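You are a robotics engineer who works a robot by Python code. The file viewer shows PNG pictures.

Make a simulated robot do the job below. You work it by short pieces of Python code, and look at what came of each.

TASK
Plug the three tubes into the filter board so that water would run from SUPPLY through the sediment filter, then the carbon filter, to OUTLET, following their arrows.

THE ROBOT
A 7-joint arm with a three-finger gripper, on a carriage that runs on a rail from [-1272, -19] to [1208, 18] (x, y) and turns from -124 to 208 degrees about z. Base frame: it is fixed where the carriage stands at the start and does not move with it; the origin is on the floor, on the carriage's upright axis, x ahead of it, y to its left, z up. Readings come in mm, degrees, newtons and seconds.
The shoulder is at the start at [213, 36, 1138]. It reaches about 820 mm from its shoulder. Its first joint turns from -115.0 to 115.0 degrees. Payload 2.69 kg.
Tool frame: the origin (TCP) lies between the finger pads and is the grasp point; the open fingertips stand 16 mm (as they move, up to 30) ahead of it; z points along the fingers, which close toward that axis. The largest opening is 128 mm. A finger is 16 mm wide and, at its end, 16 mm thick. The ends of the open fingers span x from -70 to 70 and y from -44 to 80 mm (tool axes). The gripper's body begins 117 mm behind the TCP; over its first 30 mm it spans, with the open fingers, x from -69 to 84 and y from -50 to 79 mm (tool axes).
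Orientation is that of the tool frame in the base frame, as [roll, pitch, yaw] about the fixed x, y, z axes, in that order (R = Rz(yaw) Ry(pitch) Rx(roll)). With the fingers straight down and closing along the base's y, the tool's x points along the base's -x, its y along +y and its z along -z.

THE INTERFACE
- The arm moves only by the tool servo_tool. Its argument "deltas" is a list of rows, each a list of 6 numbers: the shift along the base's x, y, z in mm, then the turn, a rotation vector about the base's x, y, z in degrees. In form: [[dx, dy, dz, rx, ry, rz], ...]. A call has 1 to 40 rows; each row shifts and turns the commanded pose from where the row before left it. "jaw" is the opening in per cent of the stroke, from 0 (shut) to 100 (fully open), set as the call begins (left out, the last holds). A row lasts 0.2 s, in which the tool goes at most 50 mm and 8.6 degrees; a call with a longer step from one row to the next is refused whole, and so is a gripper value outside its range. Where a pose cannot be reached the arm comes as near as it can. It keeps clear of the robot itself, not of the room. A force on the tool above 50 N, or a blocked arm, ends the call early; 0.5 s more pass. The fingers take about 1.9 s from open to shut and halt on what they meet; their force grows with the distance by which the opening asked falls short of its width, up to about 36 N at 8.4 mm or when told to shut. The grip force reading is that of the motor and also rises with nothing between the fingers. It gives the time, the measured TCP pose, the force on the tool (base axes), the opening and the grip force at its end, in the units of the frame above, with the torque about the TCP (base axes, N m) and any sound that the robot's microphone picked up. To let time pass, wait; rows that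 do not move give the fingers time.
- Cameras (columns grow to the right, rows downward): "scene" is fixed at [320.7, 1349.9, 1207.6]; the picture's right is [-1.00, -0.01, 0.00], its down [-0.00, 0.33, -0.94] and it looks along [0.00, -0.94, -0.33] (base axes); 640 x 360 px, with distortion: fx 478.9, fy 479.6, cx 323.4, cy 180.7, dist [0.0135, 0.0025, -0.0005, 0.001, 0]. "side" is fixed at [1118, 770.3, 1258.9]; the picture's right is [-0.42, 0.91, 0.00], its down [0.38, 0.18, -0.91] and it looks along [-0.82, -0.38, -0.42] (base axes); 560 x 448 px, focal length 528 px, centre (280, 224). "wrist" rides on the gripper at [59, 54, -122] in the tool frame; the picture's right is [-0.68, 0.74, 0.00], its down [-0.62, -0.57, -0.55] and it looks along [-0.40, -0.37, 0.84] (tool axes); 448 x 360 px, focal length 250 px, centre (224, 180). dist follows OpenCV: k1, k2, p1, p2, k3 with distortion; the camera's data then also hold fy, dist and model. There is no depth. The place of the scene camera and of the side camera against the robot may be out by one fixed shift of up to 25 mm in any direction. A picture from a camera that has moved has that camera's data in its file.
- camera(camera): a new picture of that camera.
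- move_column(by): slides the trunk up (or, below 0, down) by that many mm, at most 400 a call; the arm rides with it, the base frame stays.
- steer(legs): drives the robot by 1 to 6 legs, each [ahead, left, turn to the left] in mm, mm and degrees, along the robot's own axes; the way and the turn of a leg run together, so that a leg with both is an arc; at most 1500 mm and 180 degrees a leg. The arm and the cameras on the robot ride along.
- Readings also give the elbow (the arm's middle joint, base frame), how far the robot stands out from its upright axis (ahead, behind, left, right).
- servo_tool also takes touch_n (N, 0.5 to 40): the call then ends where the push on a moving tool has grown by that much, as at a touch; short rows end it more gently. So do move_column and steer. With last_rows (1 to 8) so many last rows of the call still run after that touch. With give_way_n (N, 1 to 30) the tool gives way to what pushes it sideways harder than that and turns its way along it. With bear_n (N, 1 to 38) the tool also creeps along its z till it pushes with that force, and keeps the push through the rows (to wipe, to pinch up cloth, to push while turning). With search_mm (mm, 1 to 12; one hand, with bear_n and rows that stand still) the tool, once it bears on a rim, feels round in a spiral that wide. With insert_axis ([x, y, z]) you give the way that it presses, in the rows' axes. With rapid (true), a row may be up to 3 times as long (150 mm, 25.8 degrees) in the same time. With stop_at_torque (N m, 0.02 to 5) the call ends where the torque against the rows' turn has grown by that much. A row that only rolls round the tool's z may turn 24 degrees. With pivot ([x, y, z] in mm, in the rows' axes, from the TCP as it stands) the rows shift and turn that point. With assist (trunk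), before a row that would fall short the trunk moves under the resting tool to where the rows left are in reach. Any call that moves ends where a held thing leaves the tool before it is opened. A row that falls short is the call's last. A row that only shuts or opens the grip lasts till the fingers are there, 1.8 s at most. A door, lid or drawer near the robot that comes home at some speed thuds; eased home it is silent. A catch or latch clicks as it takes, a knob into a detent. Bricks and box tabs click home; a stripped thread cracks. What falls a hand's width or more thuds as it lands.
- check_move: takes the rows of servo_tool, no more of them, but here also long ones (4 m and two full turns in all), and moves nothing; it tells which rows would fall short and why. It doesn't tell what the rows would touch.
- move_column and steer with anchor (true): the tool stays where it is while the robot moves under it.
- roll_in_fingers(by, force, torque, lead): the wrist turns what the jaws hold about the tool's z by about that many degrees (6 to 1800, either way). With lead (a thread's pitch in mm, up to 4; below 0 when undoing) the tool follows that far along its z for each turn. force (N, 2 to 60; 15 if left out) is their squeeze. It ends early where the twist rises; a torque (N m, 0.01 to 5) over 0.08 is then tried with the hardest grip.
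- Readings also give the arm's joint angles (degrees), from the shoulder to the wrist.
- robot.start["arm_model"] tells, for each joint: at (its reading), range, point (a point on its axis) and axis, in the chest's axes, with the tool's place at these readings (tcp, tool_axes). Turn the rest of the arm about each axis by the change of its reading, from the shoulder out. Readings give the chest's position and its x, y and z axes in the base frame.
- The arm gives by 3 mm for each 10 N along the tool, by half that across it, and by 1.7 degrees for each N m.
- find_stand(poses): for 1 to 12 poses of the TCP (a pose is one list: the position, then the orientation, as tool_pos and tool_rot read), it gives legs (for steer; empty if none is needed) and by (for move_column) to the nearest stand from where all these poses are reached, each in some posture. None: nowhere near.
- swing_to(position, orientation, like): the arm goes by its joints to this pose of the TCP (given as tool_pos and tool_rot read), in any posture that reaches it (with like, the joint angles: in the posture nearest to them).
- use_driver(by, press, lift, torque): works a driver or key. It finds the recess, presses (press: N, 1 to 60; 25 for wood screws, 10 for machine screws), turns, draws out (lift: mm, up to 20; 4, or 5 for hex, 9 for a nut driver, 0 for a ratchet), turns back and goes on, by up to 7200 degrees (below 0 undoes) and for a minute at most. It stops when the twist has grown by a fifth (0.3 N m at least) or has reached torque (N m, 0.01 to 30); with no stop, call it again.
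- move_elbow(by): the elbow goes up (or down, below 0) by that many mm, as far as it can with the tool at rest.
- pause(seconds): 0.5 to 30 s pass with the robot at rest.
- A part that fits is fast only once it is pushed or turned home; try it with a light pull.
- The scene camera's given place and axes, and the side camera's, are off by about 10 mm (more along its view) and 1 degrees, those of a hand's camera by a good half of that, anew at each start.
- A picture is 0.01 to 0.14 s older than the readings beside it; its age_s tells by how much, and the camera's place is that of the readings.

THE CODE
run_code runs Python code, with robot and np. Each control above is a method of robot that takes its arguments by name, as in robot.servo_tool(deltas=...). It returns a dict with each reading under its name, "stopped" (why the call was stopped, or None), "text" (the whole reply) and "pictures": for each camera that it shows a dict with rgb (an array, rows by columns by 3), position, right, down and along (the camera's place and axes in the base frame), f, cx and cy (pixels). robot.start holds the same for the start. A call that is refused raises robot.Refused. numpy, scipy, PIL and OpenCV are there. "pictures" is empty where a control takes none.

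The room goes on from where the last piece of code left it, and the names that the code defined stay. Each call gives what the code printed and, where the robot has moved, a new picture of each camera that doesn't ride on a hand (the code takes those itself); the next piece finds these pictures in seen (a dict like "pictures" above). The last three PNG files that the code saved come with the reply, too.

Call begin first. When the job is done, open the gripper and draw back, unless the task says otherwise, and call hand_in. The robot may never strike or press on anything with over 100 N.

Request:
begin()

```text
The code runs in /workdir/runs/start0.
clock: 0.0
tool_pos: [576.2, 136.1, 1038.0]
tool_rot: [-180.0, 0.0, 179.9]
contact_force: [-0.2, 0.4, -0.6]
moment: [-0.03, 0.03, 0.03]
finger_gap: 128.2
gripper_force: 0.1
joint angles: [-13.3, -2.0, 25.7, 93.6, -19.8, 71.4, -4.5]
elbow: [362.6, 77.2, 1404.7]
trunk travel left (down, up): [-775.0, 215.0]
robot x, y, heading: [1.4, -3.1, 0.0]
stands out: [1420.0, 1483.0, 245.0, 219.0]
chest position: [0.4, -0.3, 1158.2]
chest axes: [[1.0, 0.0, 0.0], [0.0, 1.0, 0.0], [0.0, 0.0, 1.0]]
at 0 s; pictures: scene, side
```

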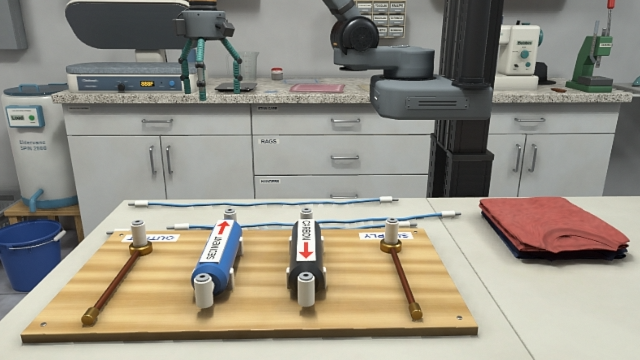

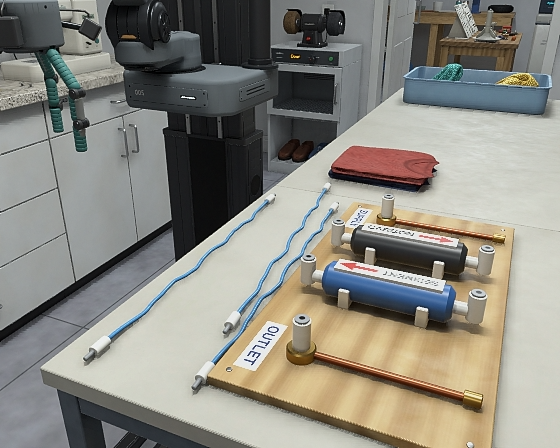

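```python
import json
from PIL import Image
s=robot.start
for k,v in s.items():
    if k!='pictures': print(k, v)
for k,v in s['pictures'].items():
    print(k,{a:b for a,b in v.items() if a!='rgb'})
    Image.fromarray(v['rgb']).resize((v['rgb'].shape[1]*2,v['rgb'].shape[0]*2),Image.LANCZOS).save(f'{k}.png')
r=robot.camera(camera='wrist')
print(r['text'])
p=r['pictures']['wrist']
print({a:b for a,b in p.items() if a!='rgb'})
Image.fromarray(p['rgb']).resize((896,720),Image.LANCZOS).save('w.png')
```

```text
stopped None
text clock: 0.0
tool_pos: [576.2, 136.1, 1038.0]
tool_rot: [-180.0, 0.0, 179.9]
contact_force: [-0.2, 0.4, -0.6]
moment: [-0.03, 0.03, 0.03]
finger_gap: 128.2
gripper_force: 0.1
joint angles: [-13.3, -2.0, 25.7, 93.6, -19.8, 71.4, -4.5]
elbow: [362.6, 77.2, 1404.7]
trunk travel left (down, up): [-775.0, 215.0]
robot x, y, heading: [1.4, -3.1, 0.0]
stands out: [1420.0, 1483.0, 245.0, 219.0]
chest position: [0.4, -0.3, 1158.2]
chest axes: [[1.0, 0.0, 0.0], [0.0, 1.0, 0.0], [0.0, 0.0, 1.0]]
clock 0.0
tool_pos [576.2, 136.1, 1038.0]
tool_rot [-180.0, 0.0, 179.9]
contact_force [-0.2, 0.4, -0.6]
moment [-0.03, 0.03, 0.03]
finger_gap 128.2
gripper_force 0.1
joint angles [-13.3, -2.0, 25.7, 93.6, -19.8, 71.4, -4.5]
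elbow [362.6, 77.2, 1404.7]
trunk travel left (down, up) [-775.0, 215.0]
robot x, y, heading [1.4, -3.1, 0.0]
stands out [1420.0, 1483.0, 245.0, 219.0]
chest position [0.4, -0.3, 1158.2]
chest axes [[1.0, 0.0, 0.0], [0.0, 1.0, 0.0], [0.0, 0.0, 1.0]]
arm_model {'at': [-13.29, -2.02, 25.71, 93.59, -19.77, 71.39, -4.46], 'range': [[-112.0, 112.0], [-135.0, 135.0], [-18.0, 155.0], [2.0, 147.0], [-164.0, 164.0], [-164.0, 164.0], [-172.0, 172.0]], 'point': [[60.0, 0.0, -100.0], [212.8, 36.1, -20.0], [212.8, 36.1, 0.0], [363.5, 77.3, 243.6], [442.8, 99.0, 237.7], [576.1, 135.5, 160.1], [576.1, 135.5, 90.1]], 'axis': [[0.0, 0.0, -1.0], [0.0, 0.0, -1.0], [-0.264, 0.9645, 0.0], [-0.264, 0.9645, 0.0], [0.8411, 0.2302, -0.4894], [0.0673, 0.8633, -0.5002], [0.0001, 0.0, -1.0]], 'slides': [False, False, False, False, False, False, False], 'tcp': [576.1, 135.5, -119.9], 'tool_axes': [[-1.0, -0.0001, -0.0001], [-0.0001, 1.0, 0.0], [0.0001, 0.0, -1.0]]}
scene {'position': array([ 320.7, 1349.9, 1207.6]), 'right': array([-1.    , -0.0051,  0.    ]), 'down': array([-0.0017,  0.3347, -0.9423]), 'along': array([ 0.0048, -0.9423, -0.3347]), 'f': 478.9, 'cx': 323.4, 'cy': 180.7, 'fy': 479.6, 'dist': array([ 0.0135,  0.0025, -0.0005,  0.001 ,  0.    ]), 'model': 'radial', 'age_s': 0.043}
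wrist {'position': array([ 518.5,  189.1, 1158.4]), 'right': array([ 6.765e-01,  7.364e-01, -3.000e-04]), 'down': array([ 0.6149, -0.5646,  0.5506]), 'along': array([ 0.4053, -0.3726, -0.8348]), 'f': 249.5, 'cx': 224.0, 'cy': 180.0, 'age_s': 0.046}
side {'position': array([1118. ,  770.3, 1258.9]), 'right': array([-0.4207,  0.9072,  0.    ]), 'down': array([ 0.3775,  0.1751, -0.9093]), 'along': array([-0.8249, -0.3826, -0.4162]), 'f': 528.5, 'cx': 280.0, 'cy': 224.0, 'age_s': 0.028}
taken
{'position': array([ 518.5,  189.1, 1158.4]), 'right': array([ 6.765e-01,  7.364e-01, -3.000e-04]), 'down': array([ 0.6149, -0.5646,  0.5506]), 'along': array([ 0.4053, -0.3726, -0.8348]), 'f': 249.5, 'cx': 224.0, 'cy': 180.0, 'age_s': 0.046}
at 0 s; pictures: wrist.png, side.png, w.png
```

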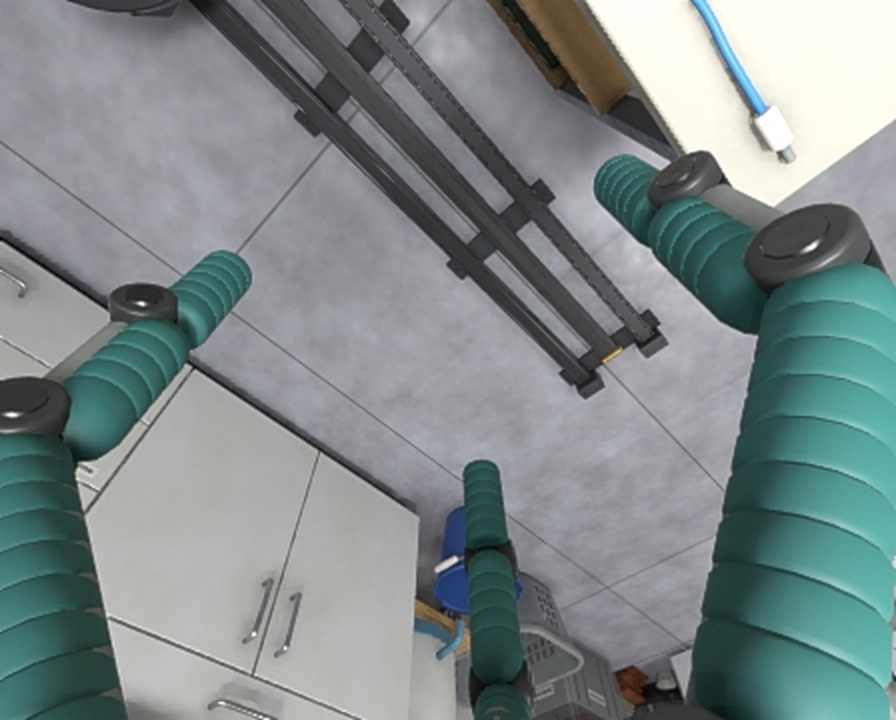

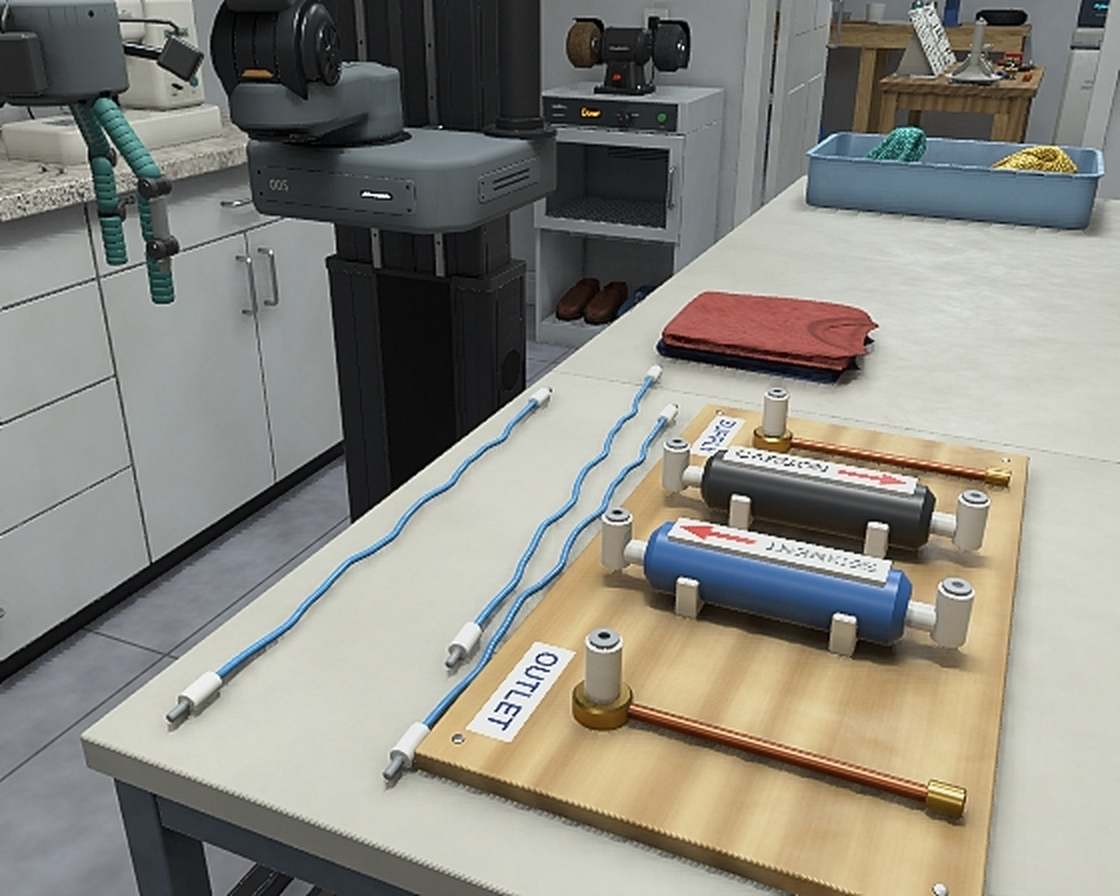

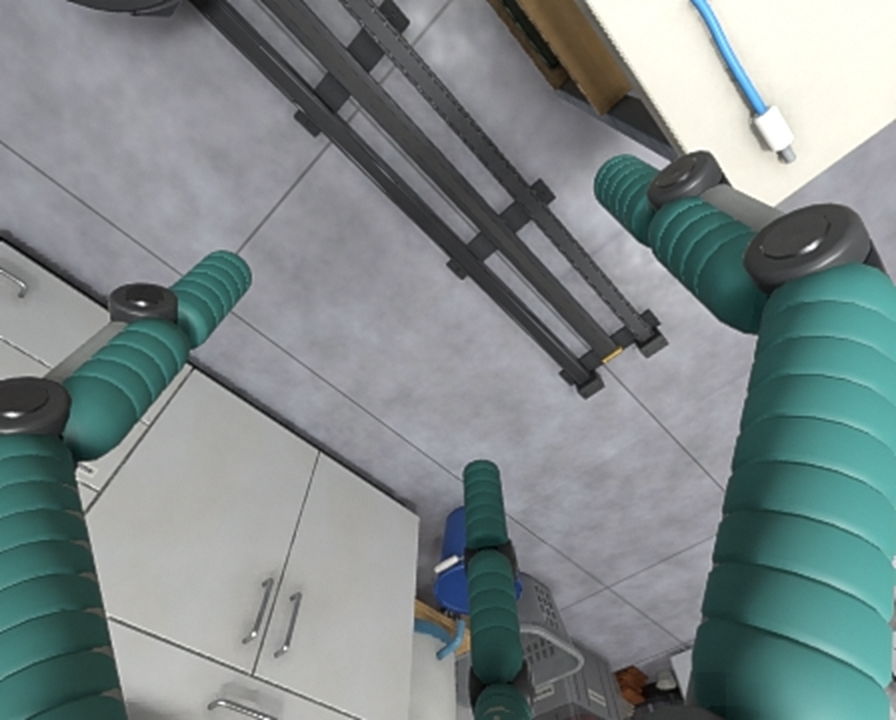

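```python
import cv2
from scipy.spatial.transform import Rotation as Rot
np.set_printoptions(precision=1,suppress=True)
def ray(p,u,v):
    fy=p.get('fy',p['f'])
    x=(u-p['cx'])/p['f']; y=(v-p['cy'])/fy
    if 'dist' in p:
        K=np.array([[p['f'],0,p['cx']],[0,fy,p['cy']],[0,0,1]])
        x,y=cv2.undistortPoints(np.array([[[u,v]]],float),K,np.array(p['dist']))[0,0]
    d=np.array(p['along'])+x*np.array(p['right'])+y*np.array(p['down'])
    return np.array(p['position'],float),d/np.linalg.norm(d)
def tri(rays):
    A=np.zeros((3,3));b=np.zeros(3)
    for o,d in rays:
        M=np.eye(3)-np.outer(d,d);A+=M;b+=M@o
    X=np.linalg.solve(A,b)
    return X,[float(np.linalg.norm(np.cross(X-o,d))) for o,d in rays]
def onz(p,u,v,z):
    o,d=ray(p,u,v);return o+d*(z-o[2])/d[2]
def proj(p,X):
    q=np.array(X)-p['position'];z=q@p['along']
    return np.array([p['cx']+p['f']*(q@p['right'])/z,p['cy']+p.get('fy',p['f'])*(q@p['down'])/z])
def crop(p,box,sc,name):
    im=Image.fromarray(p['rgb']).crop(box)
    im.resize((im.width*sc,im.height*sc),Image.BICUBIC).save(name)
S0=s['pictures']['scene'];D0=s['pictures']['side']
crop(S0,(80,180,300,340),5,'a.png');crop(S0,(270,180,490,340),5,'b.png');crop(D0,(200,170,530,420),4,'c.png')
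pts={'outlet':((138,222),(302.5,319)),'supply':((392,221),(388,196)),'sed_near':((230,211),(309,257)),'sed_far':((203,277),(478,293)),'car_near':((307,210),(338,222)),'car_far':((306,276),(486,249)),
'corner':((22,335),(600,448)),'t1a':((141,203),(100,346)),'t1b':((386,199),(269,199)),'t2b':((447,213),(326,188)),'tabcorner':((124,200),(41,369))}
for k,(a,b) in pts.items():
    print(k,tri([ray(S0,*a),ray(D0,*b)]))
```

```text
outlet (array([637.7, 583.9, 878.5]), [20.135183257063073, 20.135183257062817])
supply (array([198.8, 572.2, 876.2]), [19.303117911456983, 19.303117911457115])
sed_near (array([490.1, 531.4, 877.8]), [20.301518634953162, 20.301518634952945])
sed_far (array([481.3, 766.5, 876.8]), [17.87358168988364, 17.873581689883665])
car_near (array([349.8, 526. , 876.5]), [18.771223281223392, 18.771223281223364])
car_far (array([341.6, 761.9, 875.4]), [16.891335838212868, 16.891335838212992])
corner (array([664.2, 892. , 860.5]), [3.2259790684204352, 3.225979068420313])
t1a (array([727. , 344.5, 819.7]), [23.45689138810813, 23.45689138810803])
t1b (array([176. , 311.9, 815.9]), [21.021151772593203, 21.02115177259315])
t2b (array([ 56. , 397.1, 815.7]), [18.93033064218372, 18.93033064218357])
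tabcorner (array([783.4, 301.1, 809.9]), [23.973863827286213, 23.973863827286223])
at 0 s; pictures: a.png, b.png, c.png
```

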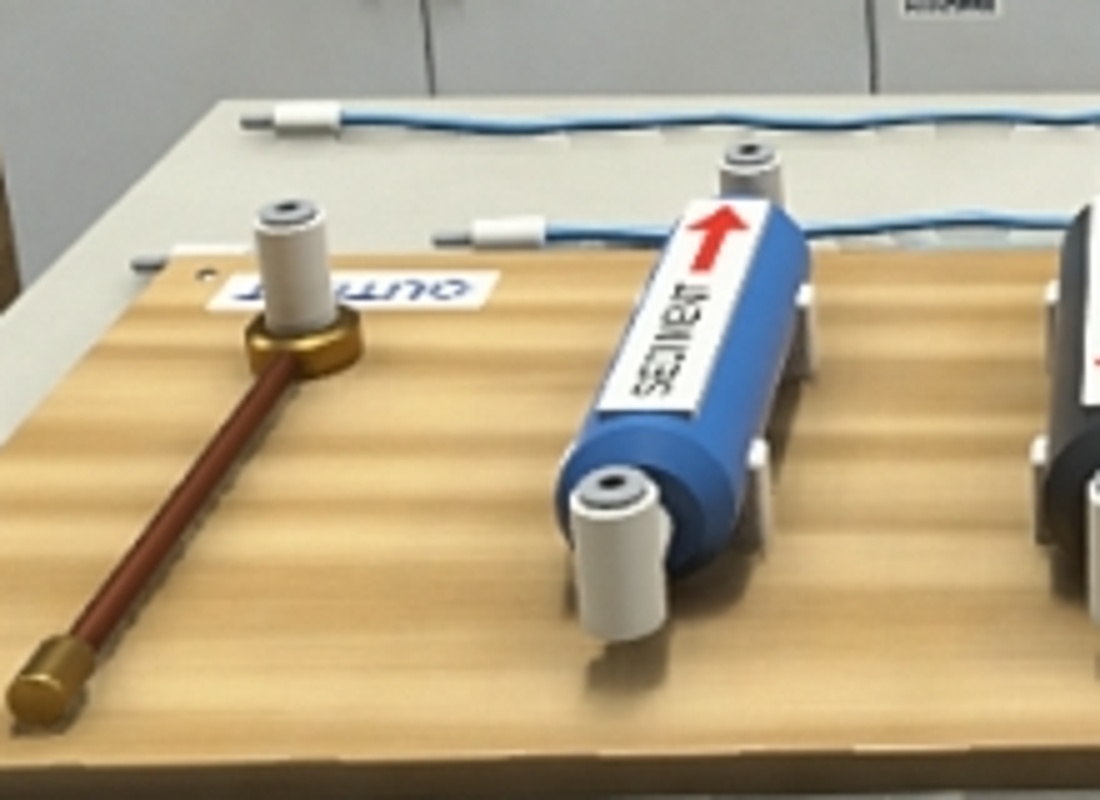

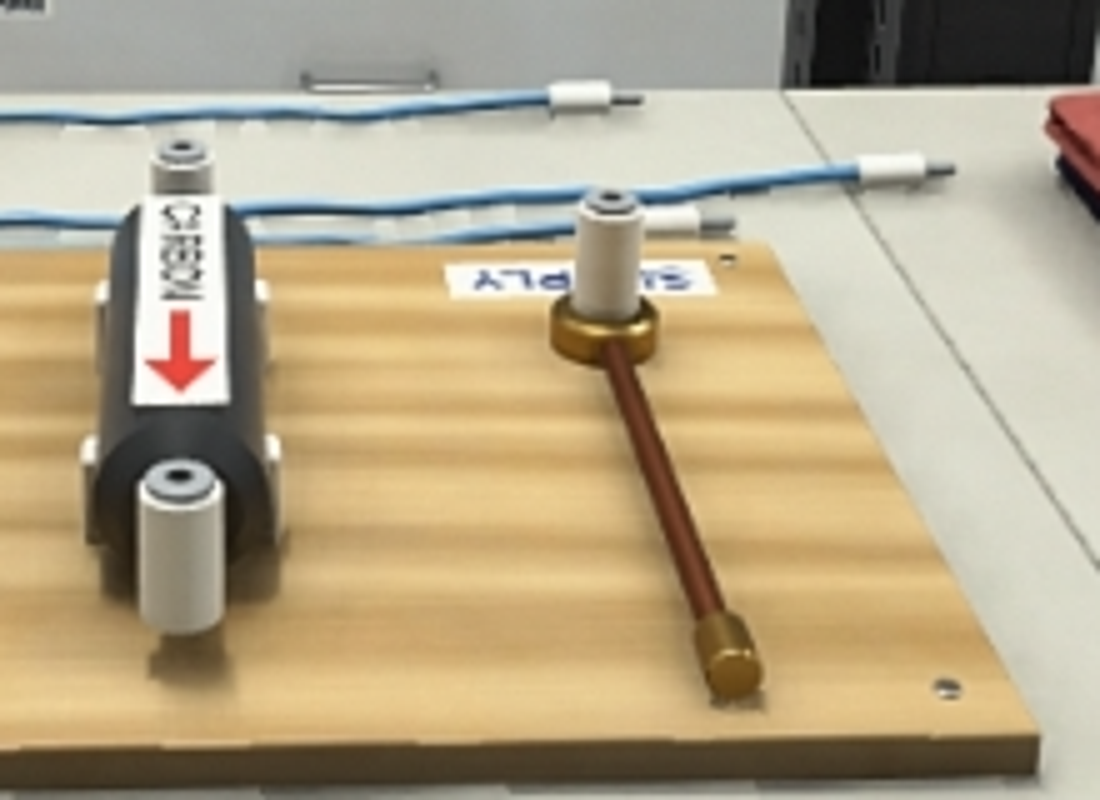

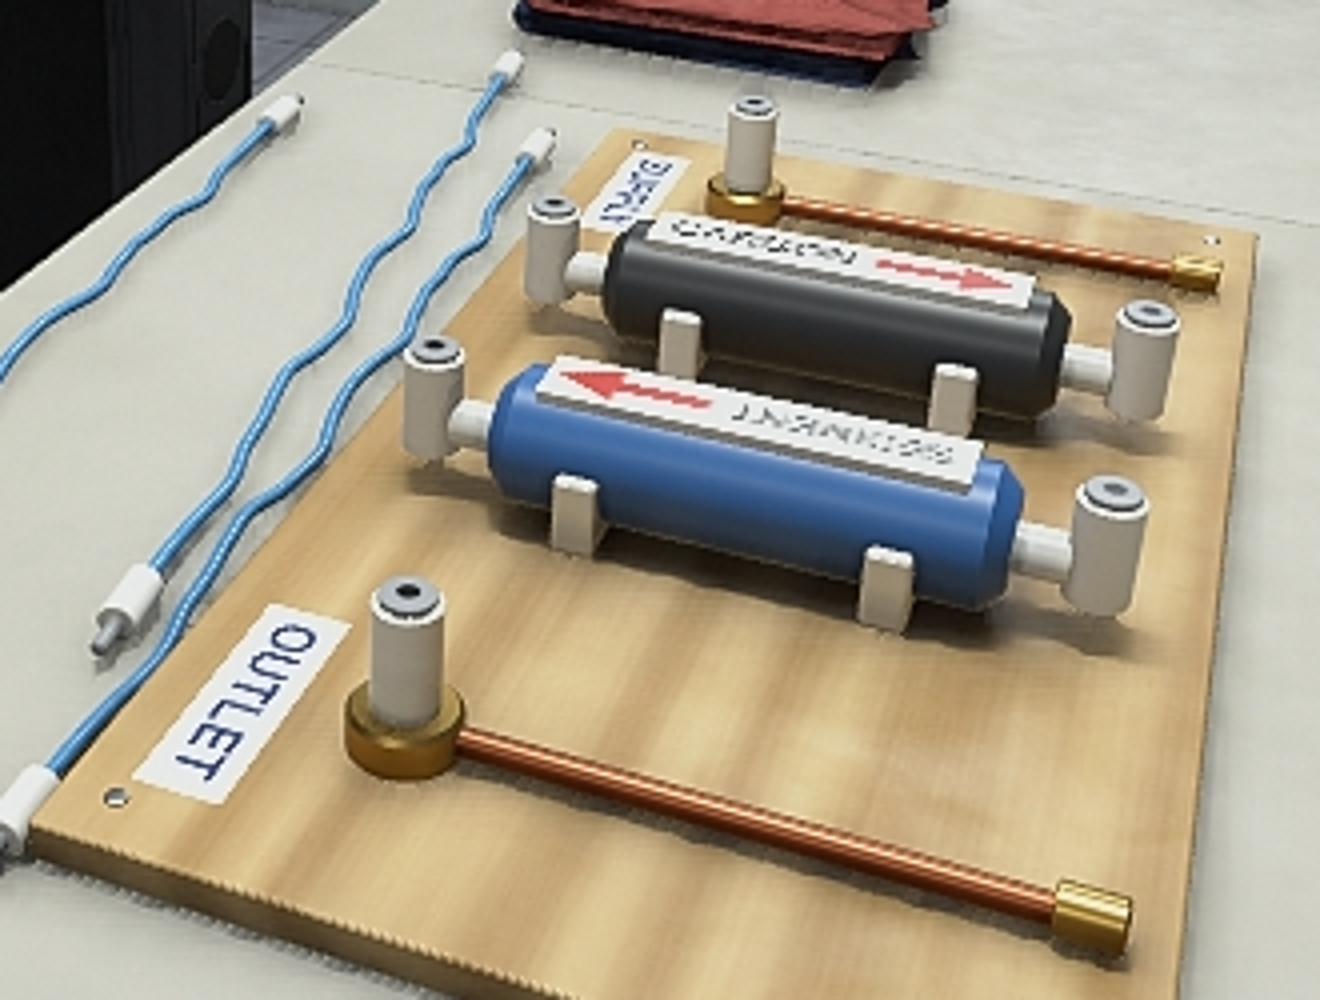

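```python
LOG=[]
def Rof(r): return Rot.from_euler('xyz',r['tool_rot'],degrees=True).as_matrix()
def short(r):
    print('t',r['clock'],'pos',r['tool_pos'],'rot',r['tool_rot'],'F',r['contact_force'],'M',r['moment'],'gap',r['finger_gap'],'gf',r['gripper_force'],'stopped',r['stopped'])
cur=None
def upd(r):
    global cur
    cur=r;return r
def snap(name=None,cam='wrist',sc=2):
    r=robot.camera(camera=cam);p=r['pictures'][cam]
    p['tp']=np.array(cur['tool_pos']);p['tR']=Rof(cur);p['gap']=cur['finger_gap']
    if name:
        im=Image.fromarray(p['rgb']);im.resize((im.width*sc,im.height*sc),Image.BICUBIC).save(name+'.png')
    return p
r=upd(robot.steer(legs=[[400,0,0],[0,0,90]]));print(r['text'])
W={}
W[0]=snap('w0')
```

```text
clock: 6.4
tool_pos: [275.3, 585.7, 1038.7]
tool_rot: [-179.9, 0.0, -91.4]
contact_force: [0.4, -0.8, -0.2]
moment: [-0.03, -0.01, 0.01]
finger_gap: 128.2
gripper_force: 0.2
joint angles: [-13.3, -2.0, 25.7, 93.6, -19.8, 71.4, -4.4]
elbow: [327.8, 369.4, 1405.3]
trunk travel left (down, up): [-775.0, 215.0]
robot x, y, heading: [399.2, 6.8, 88.5]
stands out: [656.0, 218.0, 1882.0, 1025.0]
chest position: [397.9, 6.6, 1157.6]
chest axes: [[0.0231, 0.9997, -0.0001], [-0.9997, 0.0231, 0.0002], [0.0002, 0.0001, 1.0]]
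at 6 s; pictures: scene, side, w0.png
```

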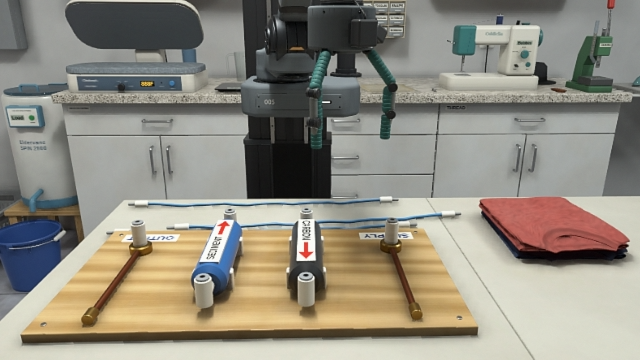

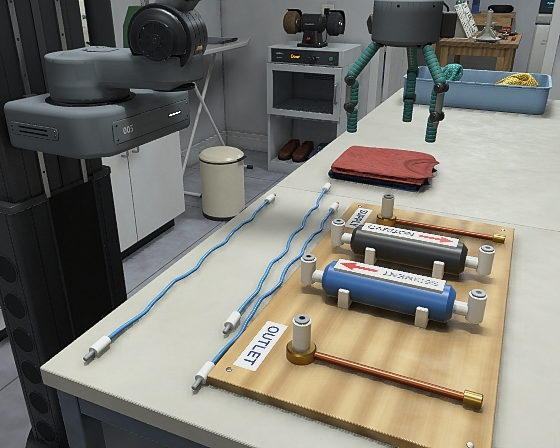

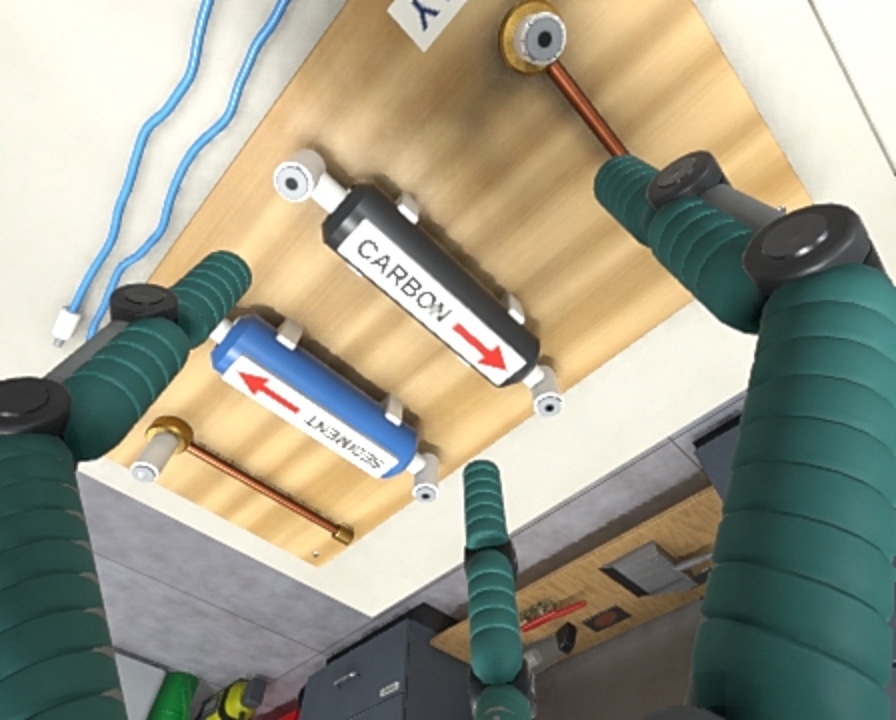

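```python
def P(): return np.array(cur['tool_pos'],float)
def RR(): return Rof(cur)
def rows_to(pos,R,step=30,astep=6,p0=None,R0=None):
    p0=P() if p0 is None else p0;R0=RR() if R0 is None else R0
    d=np.array(pos,float)-p0
    rv=Rot.from_matrix(R@R0.T).as_rotvec(degrees=True)
    n=int(max(1,np.ceil(np.linalg.norm(d)/step),np.ceil(np.linalg.norm(rv)/astep)))
    return [list(d/n)+list(rv/n)]*n
def goto(pos,R=None,step=30,astep=6,quiet=False,**kw):
    R=RR() if R is None else R
    rows=rows_to(pos,R,step,astep)
    for i in range(0,len(rows),38):
        r=upd(robot.servo_tool(deltas=[list(map(float,x)) for x in rows[i:i+38]],**kw))
        if r['stopped']:break
    if not quiet: short(r)
    e=np.linalg.norm(P()-pos);ea=np.degrees(Rot.from_matrix(R@RR().T).magnitude())
    if e>2 or ea>1.5: print('  !! off by',round(e,1),round(ea,1), r['stopped'])
    return r
def jaw(pc,n=1):
    r=upd(robot.servo_tool(deltas=[[0]*6]*n,jaw=pc));short(r);return r
def Rdown(yaw): return Rot.from_euler('xyz',[180,0,yaw],degrees=True).as_matrix()
def check(pos,R,**k):
    r=robot.check_move(deltas=[list(map(float,x)) for x in rows_to(pos,R,**k)]);print(r['text']);return r
goto([420,560,1000],Rdown(-90));W[1]=snap('w1')
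goto([600,450,1000],Rdown(-90));W[2]=snap('w2')
goto([680,380,950],Rdown(-90));W[3]=snap('w3')
print(cur['text'])
```

```text
t 8.0 pos [420.3, 560.9, 999.0] rot [179.8, 0.0, -90.1] F [-0.3, 0.9, -0.2] M [0.01, 0.01, 0.03] gap 128.2 gf 0.0 stopped None
t 10.2 pos [597.6, 447.3, 998.5] rot [179.8, 0.1, -89.7] F [-1.0, 1.0, -0.5] M [-0.01, -0.02, -0.02] gap 128.2 gf 0.0 stopped None
  !! off by 3.9 0.4 None
t 11.4 pos [681.8, 379.7, 951.0] rot [-179.9, 0.2, -90.2] F [0.6, 0.4, 0.0] M [0.04, 0.0, -0.04] gap 128.2 gf 0.1 stopped None
  !! off by 2.1 0.3 None
clock: 11.4
tool_pos: [681.8, 379.7, 951.0]
tool_rot: [-179.9, 0.2, -90.2]
contact_force: [0.6, 0.4, 0.0]
moment: [0.04, 0.0, -0.04]
finger_gap: 128.2
gripper_force: 0.1
joint angles: [33.2, 12.0, 18.5, 132.9, -8.2, 32.8, -54.9]
elbow: [578.1, 281.0, 1418.6]
joints allow a turn about the tool's z of: [240.0, -130.0]
trunk travel left (down, up): [-775.0, 215.0]
robot x, y, heading: [399.2, 6.8, 88.5]
stands out: [461.0, 218.0, 1882.0, 1025.0]
chest position: [396.2, 6.7, 1157.8]
chest axes: [[0.0228, 0.9997, -0.0001], [-0.9997, 0.0228, 0.0], [0.0, 0.0001, 1.0]]
at 11 s; pictures: scene, side, w1.png, w2.png, w3.png
```

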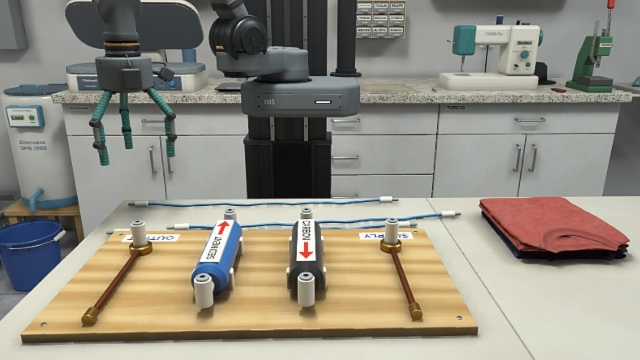

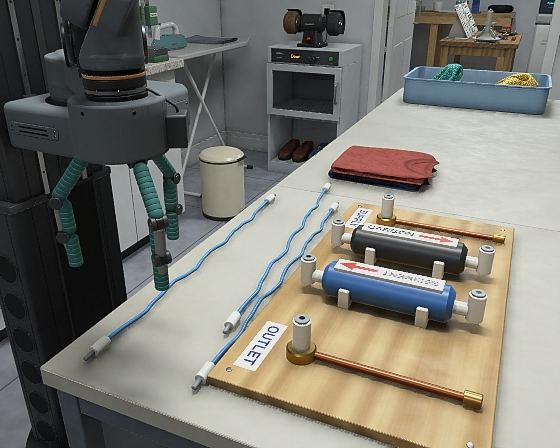

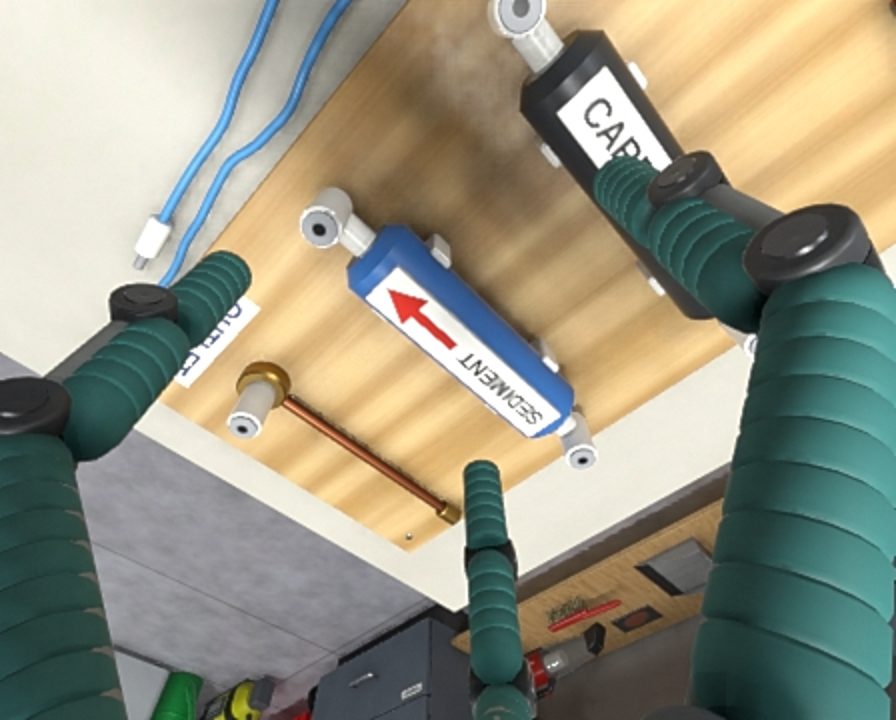

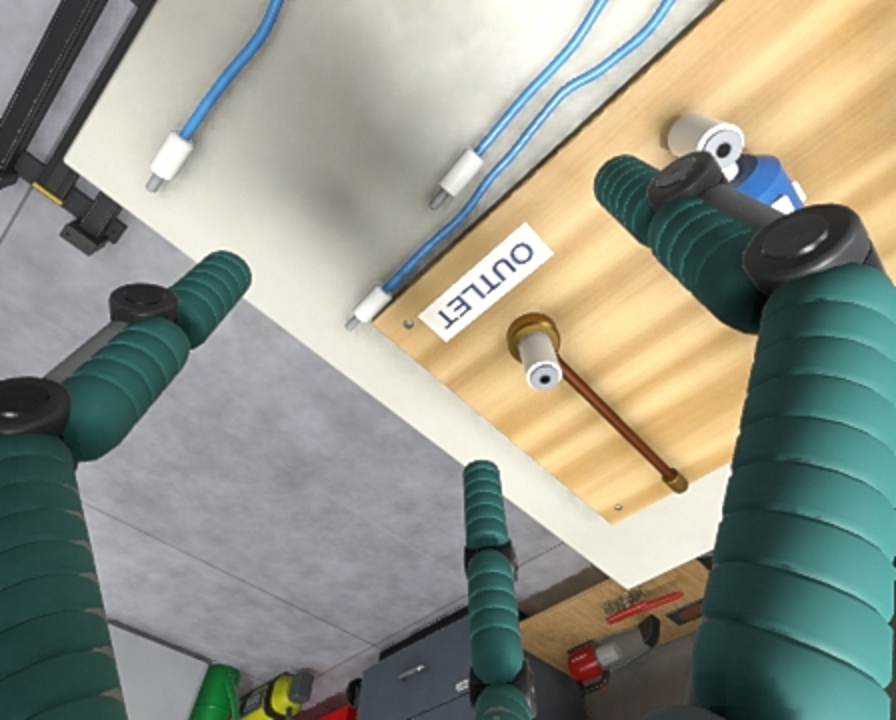

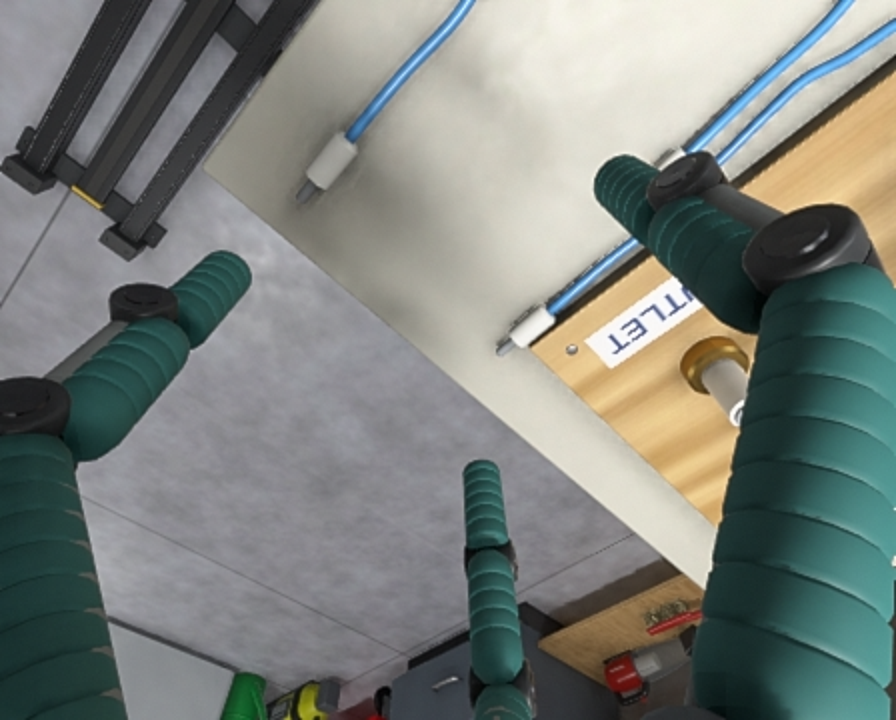

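```python
goto([760,600,1060],Rdown(-90))
ims=[];ims2=[];ims3=[];G={}
for j in [50,25,11,0]:
    jaw(j)
    p=snap();d=snap(cam='side');sc=snap(cam='scene');G[j]=(p,d,sc)
    ims.append(p['rgb'])
    u,v=proj(d,P()).astype(int)
    ims2.append(np.array(Image.fromarray(d['rgb']).crop((u-80,v-170,u+80,v+60)).resize((480,690),Image.BICUBIC)))
    u,v=proj(sc,P()).astype(int)
    ims3.append(np.array(Image.fromarray(sc['rgb']).crop((u-60,v-110,u+60,v+50)).resize((480,640),Image.BICUBIC)))
Image.fromarray(np.vstack([np.hstack(ims[:2]),np.hstack(ims[2:])])).resize((1344,1080),Image.BICUBIC).save('a.png')
Image.fromarray(np.hstack(ims2)).save('b.png')
Image.fromarray(np.hstack(ims3)).save('c.png')
```

```text
t 13.8 pos [758.3, 600.4, 1060.4] rot [-180.0, -0.3, -89.7] F [-0.1, -0.3, -0.6] M [0.0, 0.02, -0.01] gap 128.2 gf 0.1 stopped None
t 15.1 pos [758.6, 600.7, 1060.1] rot [-179.9, -0.4, -90.2] F [-0.6, 0.2, -0.5] M [-0.02, 0.0, -0.03] gap 64.0 gf 0.2 stopped None
t 15.9 pos [758.6, 600.7, 1060.1] rot [-179.9, -0.4, -90.2] F [0.0, 0.1, -0.6] M [0.01, -0.01, -0.02] gap 31.9 gf 0.3 stopped None
t 16.4 pos [758.6, 600.7, 1060.1] rot [-179.9, -0.4, -90.2] F [0.2, 0.0, 0.4] M [-0.01, -0.03, -0.01] gap 14.1 gf 0.5 stopped None
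t 17.1 pos [758.6, 600.7, 1060.1] rot [-179.9, -0.4, -90.2] F [-0.3, 0.3, 0.1] M [0.06, 0.0, 0.01] gap 2.3 gf 17.0 stopped None
at 17 s; pictures: scene, side, a.png, b.png, c.png
```

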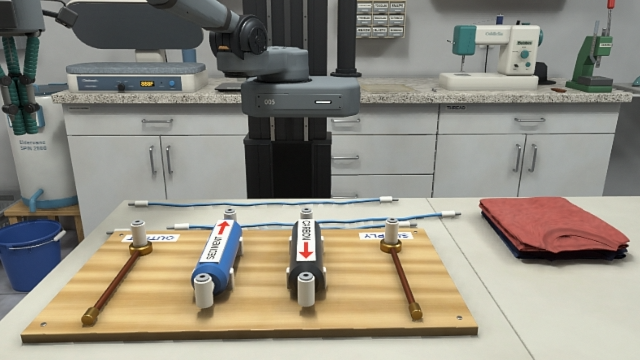

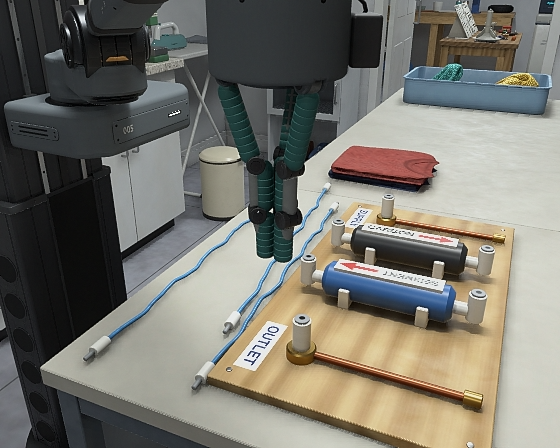

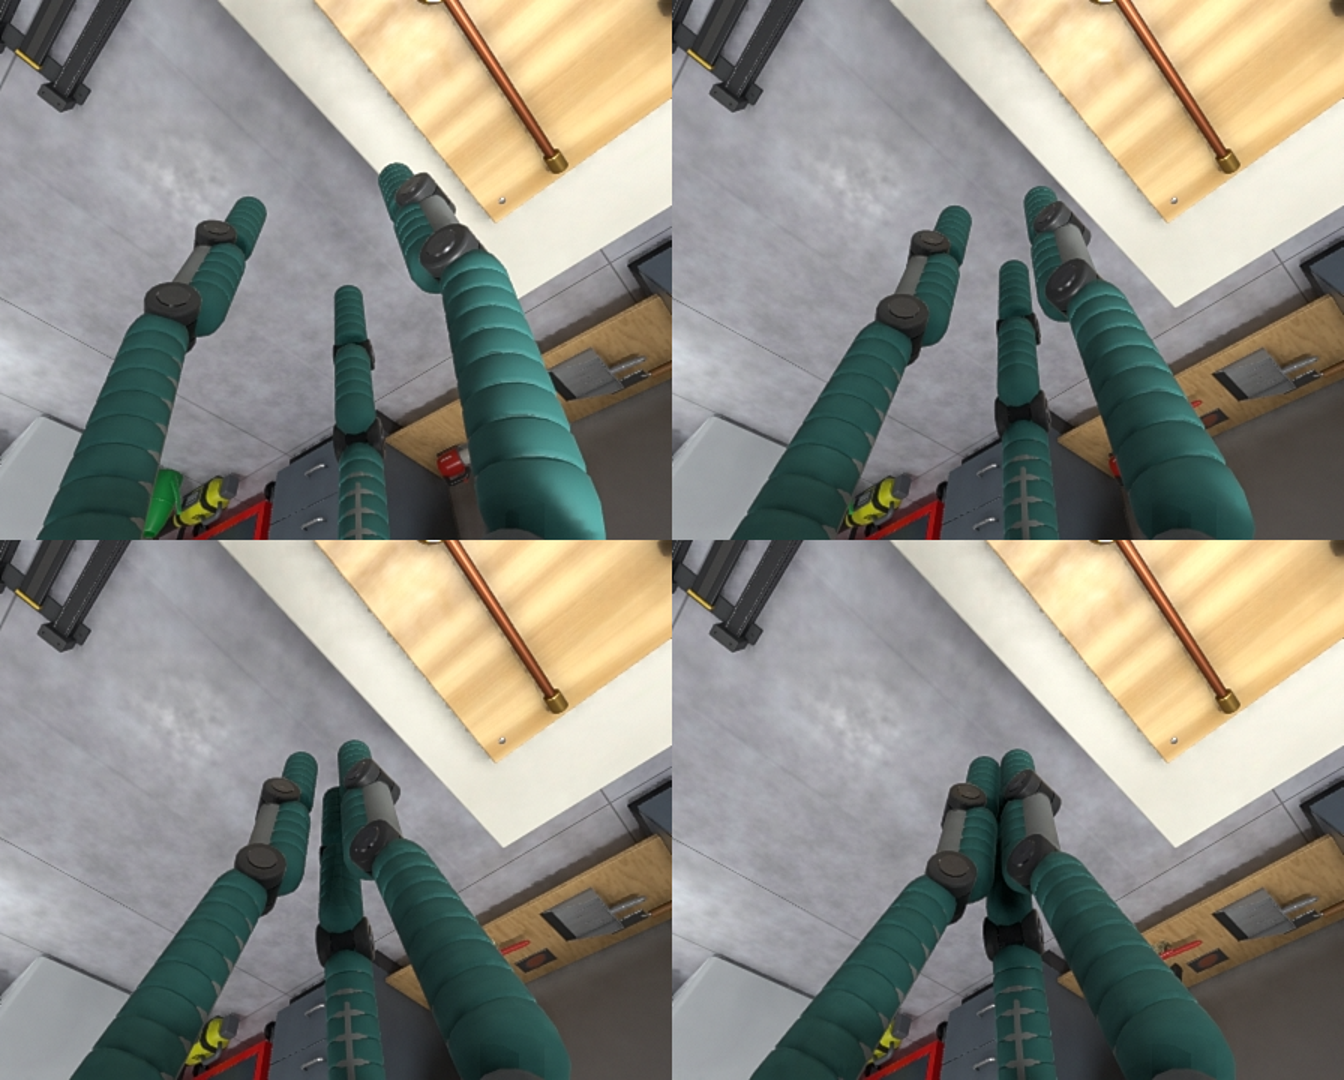

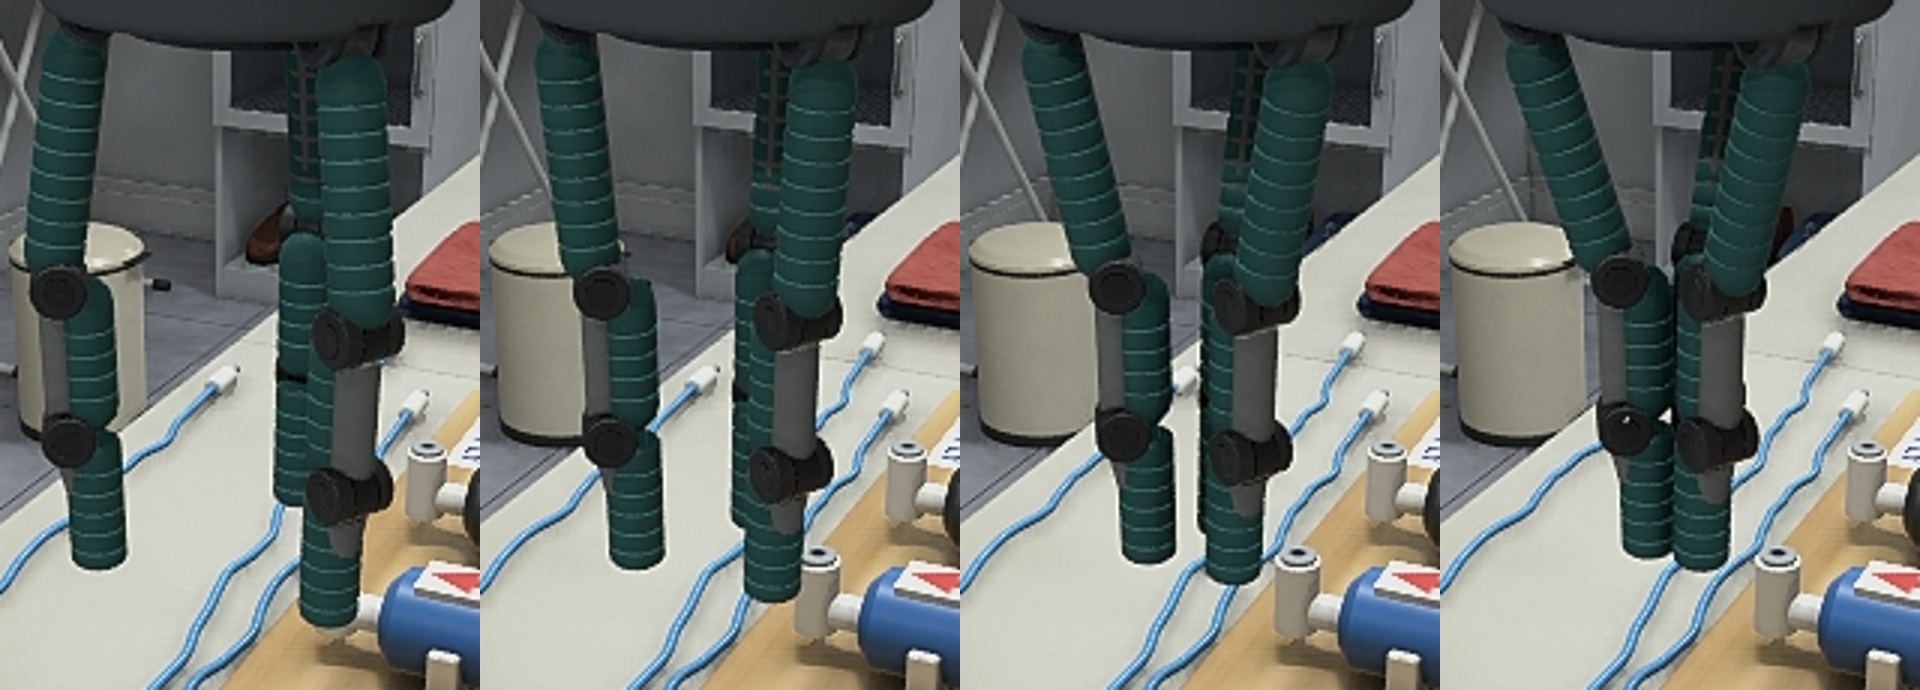

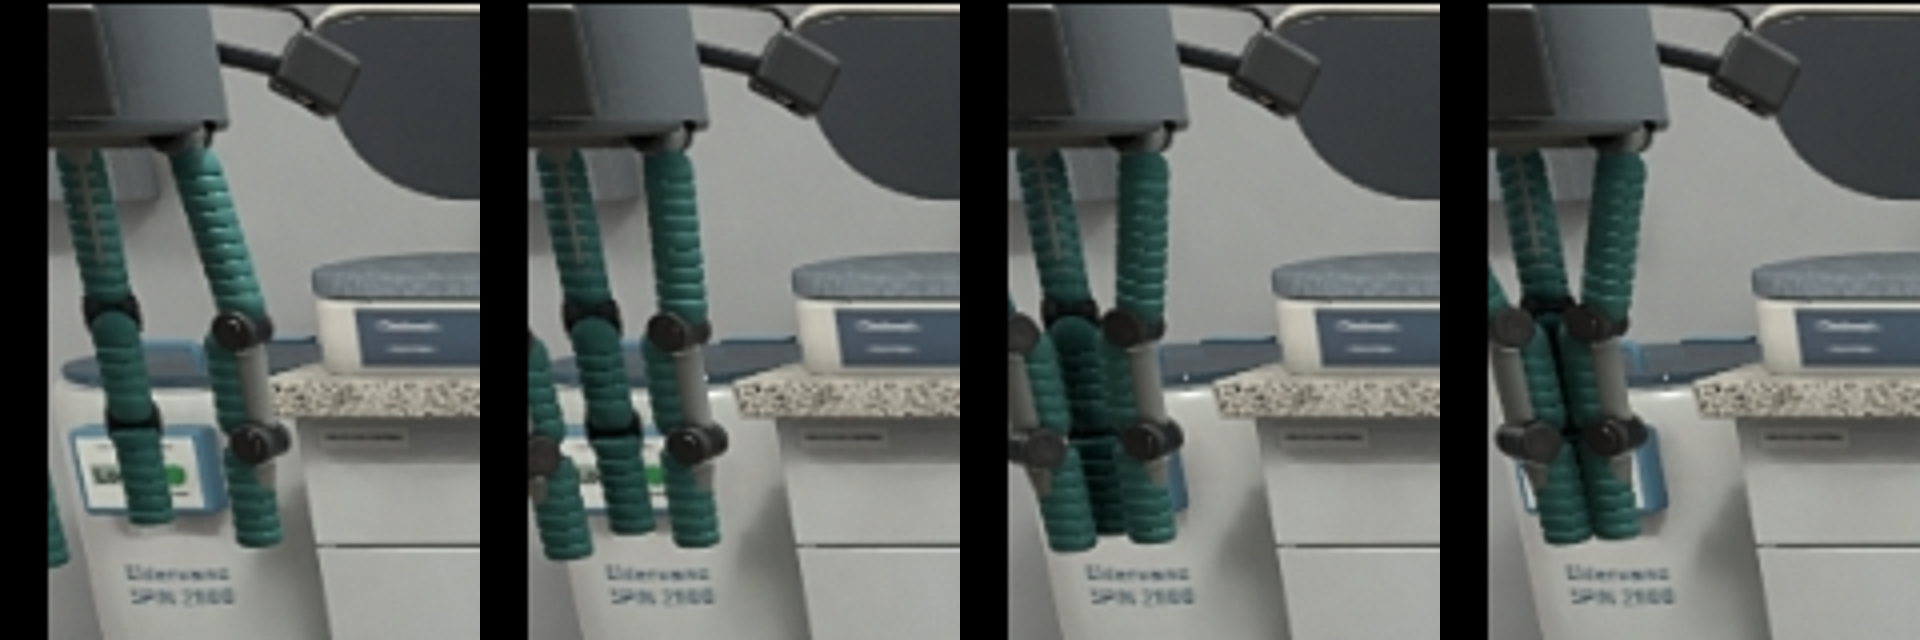

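```python
jaw(100)
h=lambda u,v:((u-0.5)/2,(v-0.5)/2)
obs0={'supply':[(0,544,39)],'car_near':[(0,292,184),(1,520,8)],'car_far':[(0,548,407)],'sed_far':[(0,426,494),(1,583,459)],'sed_near':[(1,320,229),(2,723,150)],'outlet':[(0,144,473),(1,243,427),(2,544,379)]}
for k,o in obs0.items():
    if len(o)>1: print(k,tri([ray(W[i],*h(u,v)) for i,u,v in o]))
    print('  ',k,[onz(W[i],*h(u,v),880) for i,u,v in o])
print(tri([ray(W[2],*h(171,157)),ray(W[3],*h(331,163))]))
print(tri([ray(W[2],*h(372,305)),ray(W[3],*h(531,327))]))
print(tri([ray(W[2],*h(461,172)),ray(W[1],*h(153,238)),ray(W[0],*h(67,323))]))
```

```text
t 19.1 pos [758.6, 600.7, 1060.1] rot [-179.9, -0.4, -90.2] F [-0.4, -0.1, -0.6] M [0.01, 0.01, -0.02] gap 127.9 gf 0.0 stopped None
   supply [array([189.5, 559.9, 880. ])]
car_near (array([337.9, 516.6, 859.1]), [0.16100205952564695, 0.1610020595257181])
   car_near [array([329.7, 517.2, 880. ]), array([340.2, 515.6, 880. ])]
   car_far [array([324.3, 737.4, 880. ])]
sed_far (array([469.9, 757.4, 857.8]), [0.06621405022027077, 0.0662140502202801])
   sed_far [array([451.5, 740.4, 880. ]), array([461.2, 735.8, 880. ])]
sed_near (array([477.6, 519.6, 853.1]), [1.1309767223368872, 1.1309767223368232])
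   sed_near [array([467.1, 518.7, 880. ]), array([484.1, 505.4, 880. ])]
outlet (array([628.3, 573. , 853.8]), [1.0686656451598877, 0.9597372576565643, 1.030930202254505])
   outlet [array([595. , 569.2, 880. ]), array([601.9, 566.7, 880. ]), array([619.9, 553.8, 880. ])]
(array([710.6, 322.4, 803.2]), [0.6906032848739028, 0.6906032848735948])
(array([696.7, 472.6, 796.9]), [1.3564753873243012, 1.3564753873245987])
(array([590.5, 450.7, 793.4]), [2.388555822331356, 1.6040278869315479, 1.3494842928671804])
at 19 s; pictures: scene, side
```

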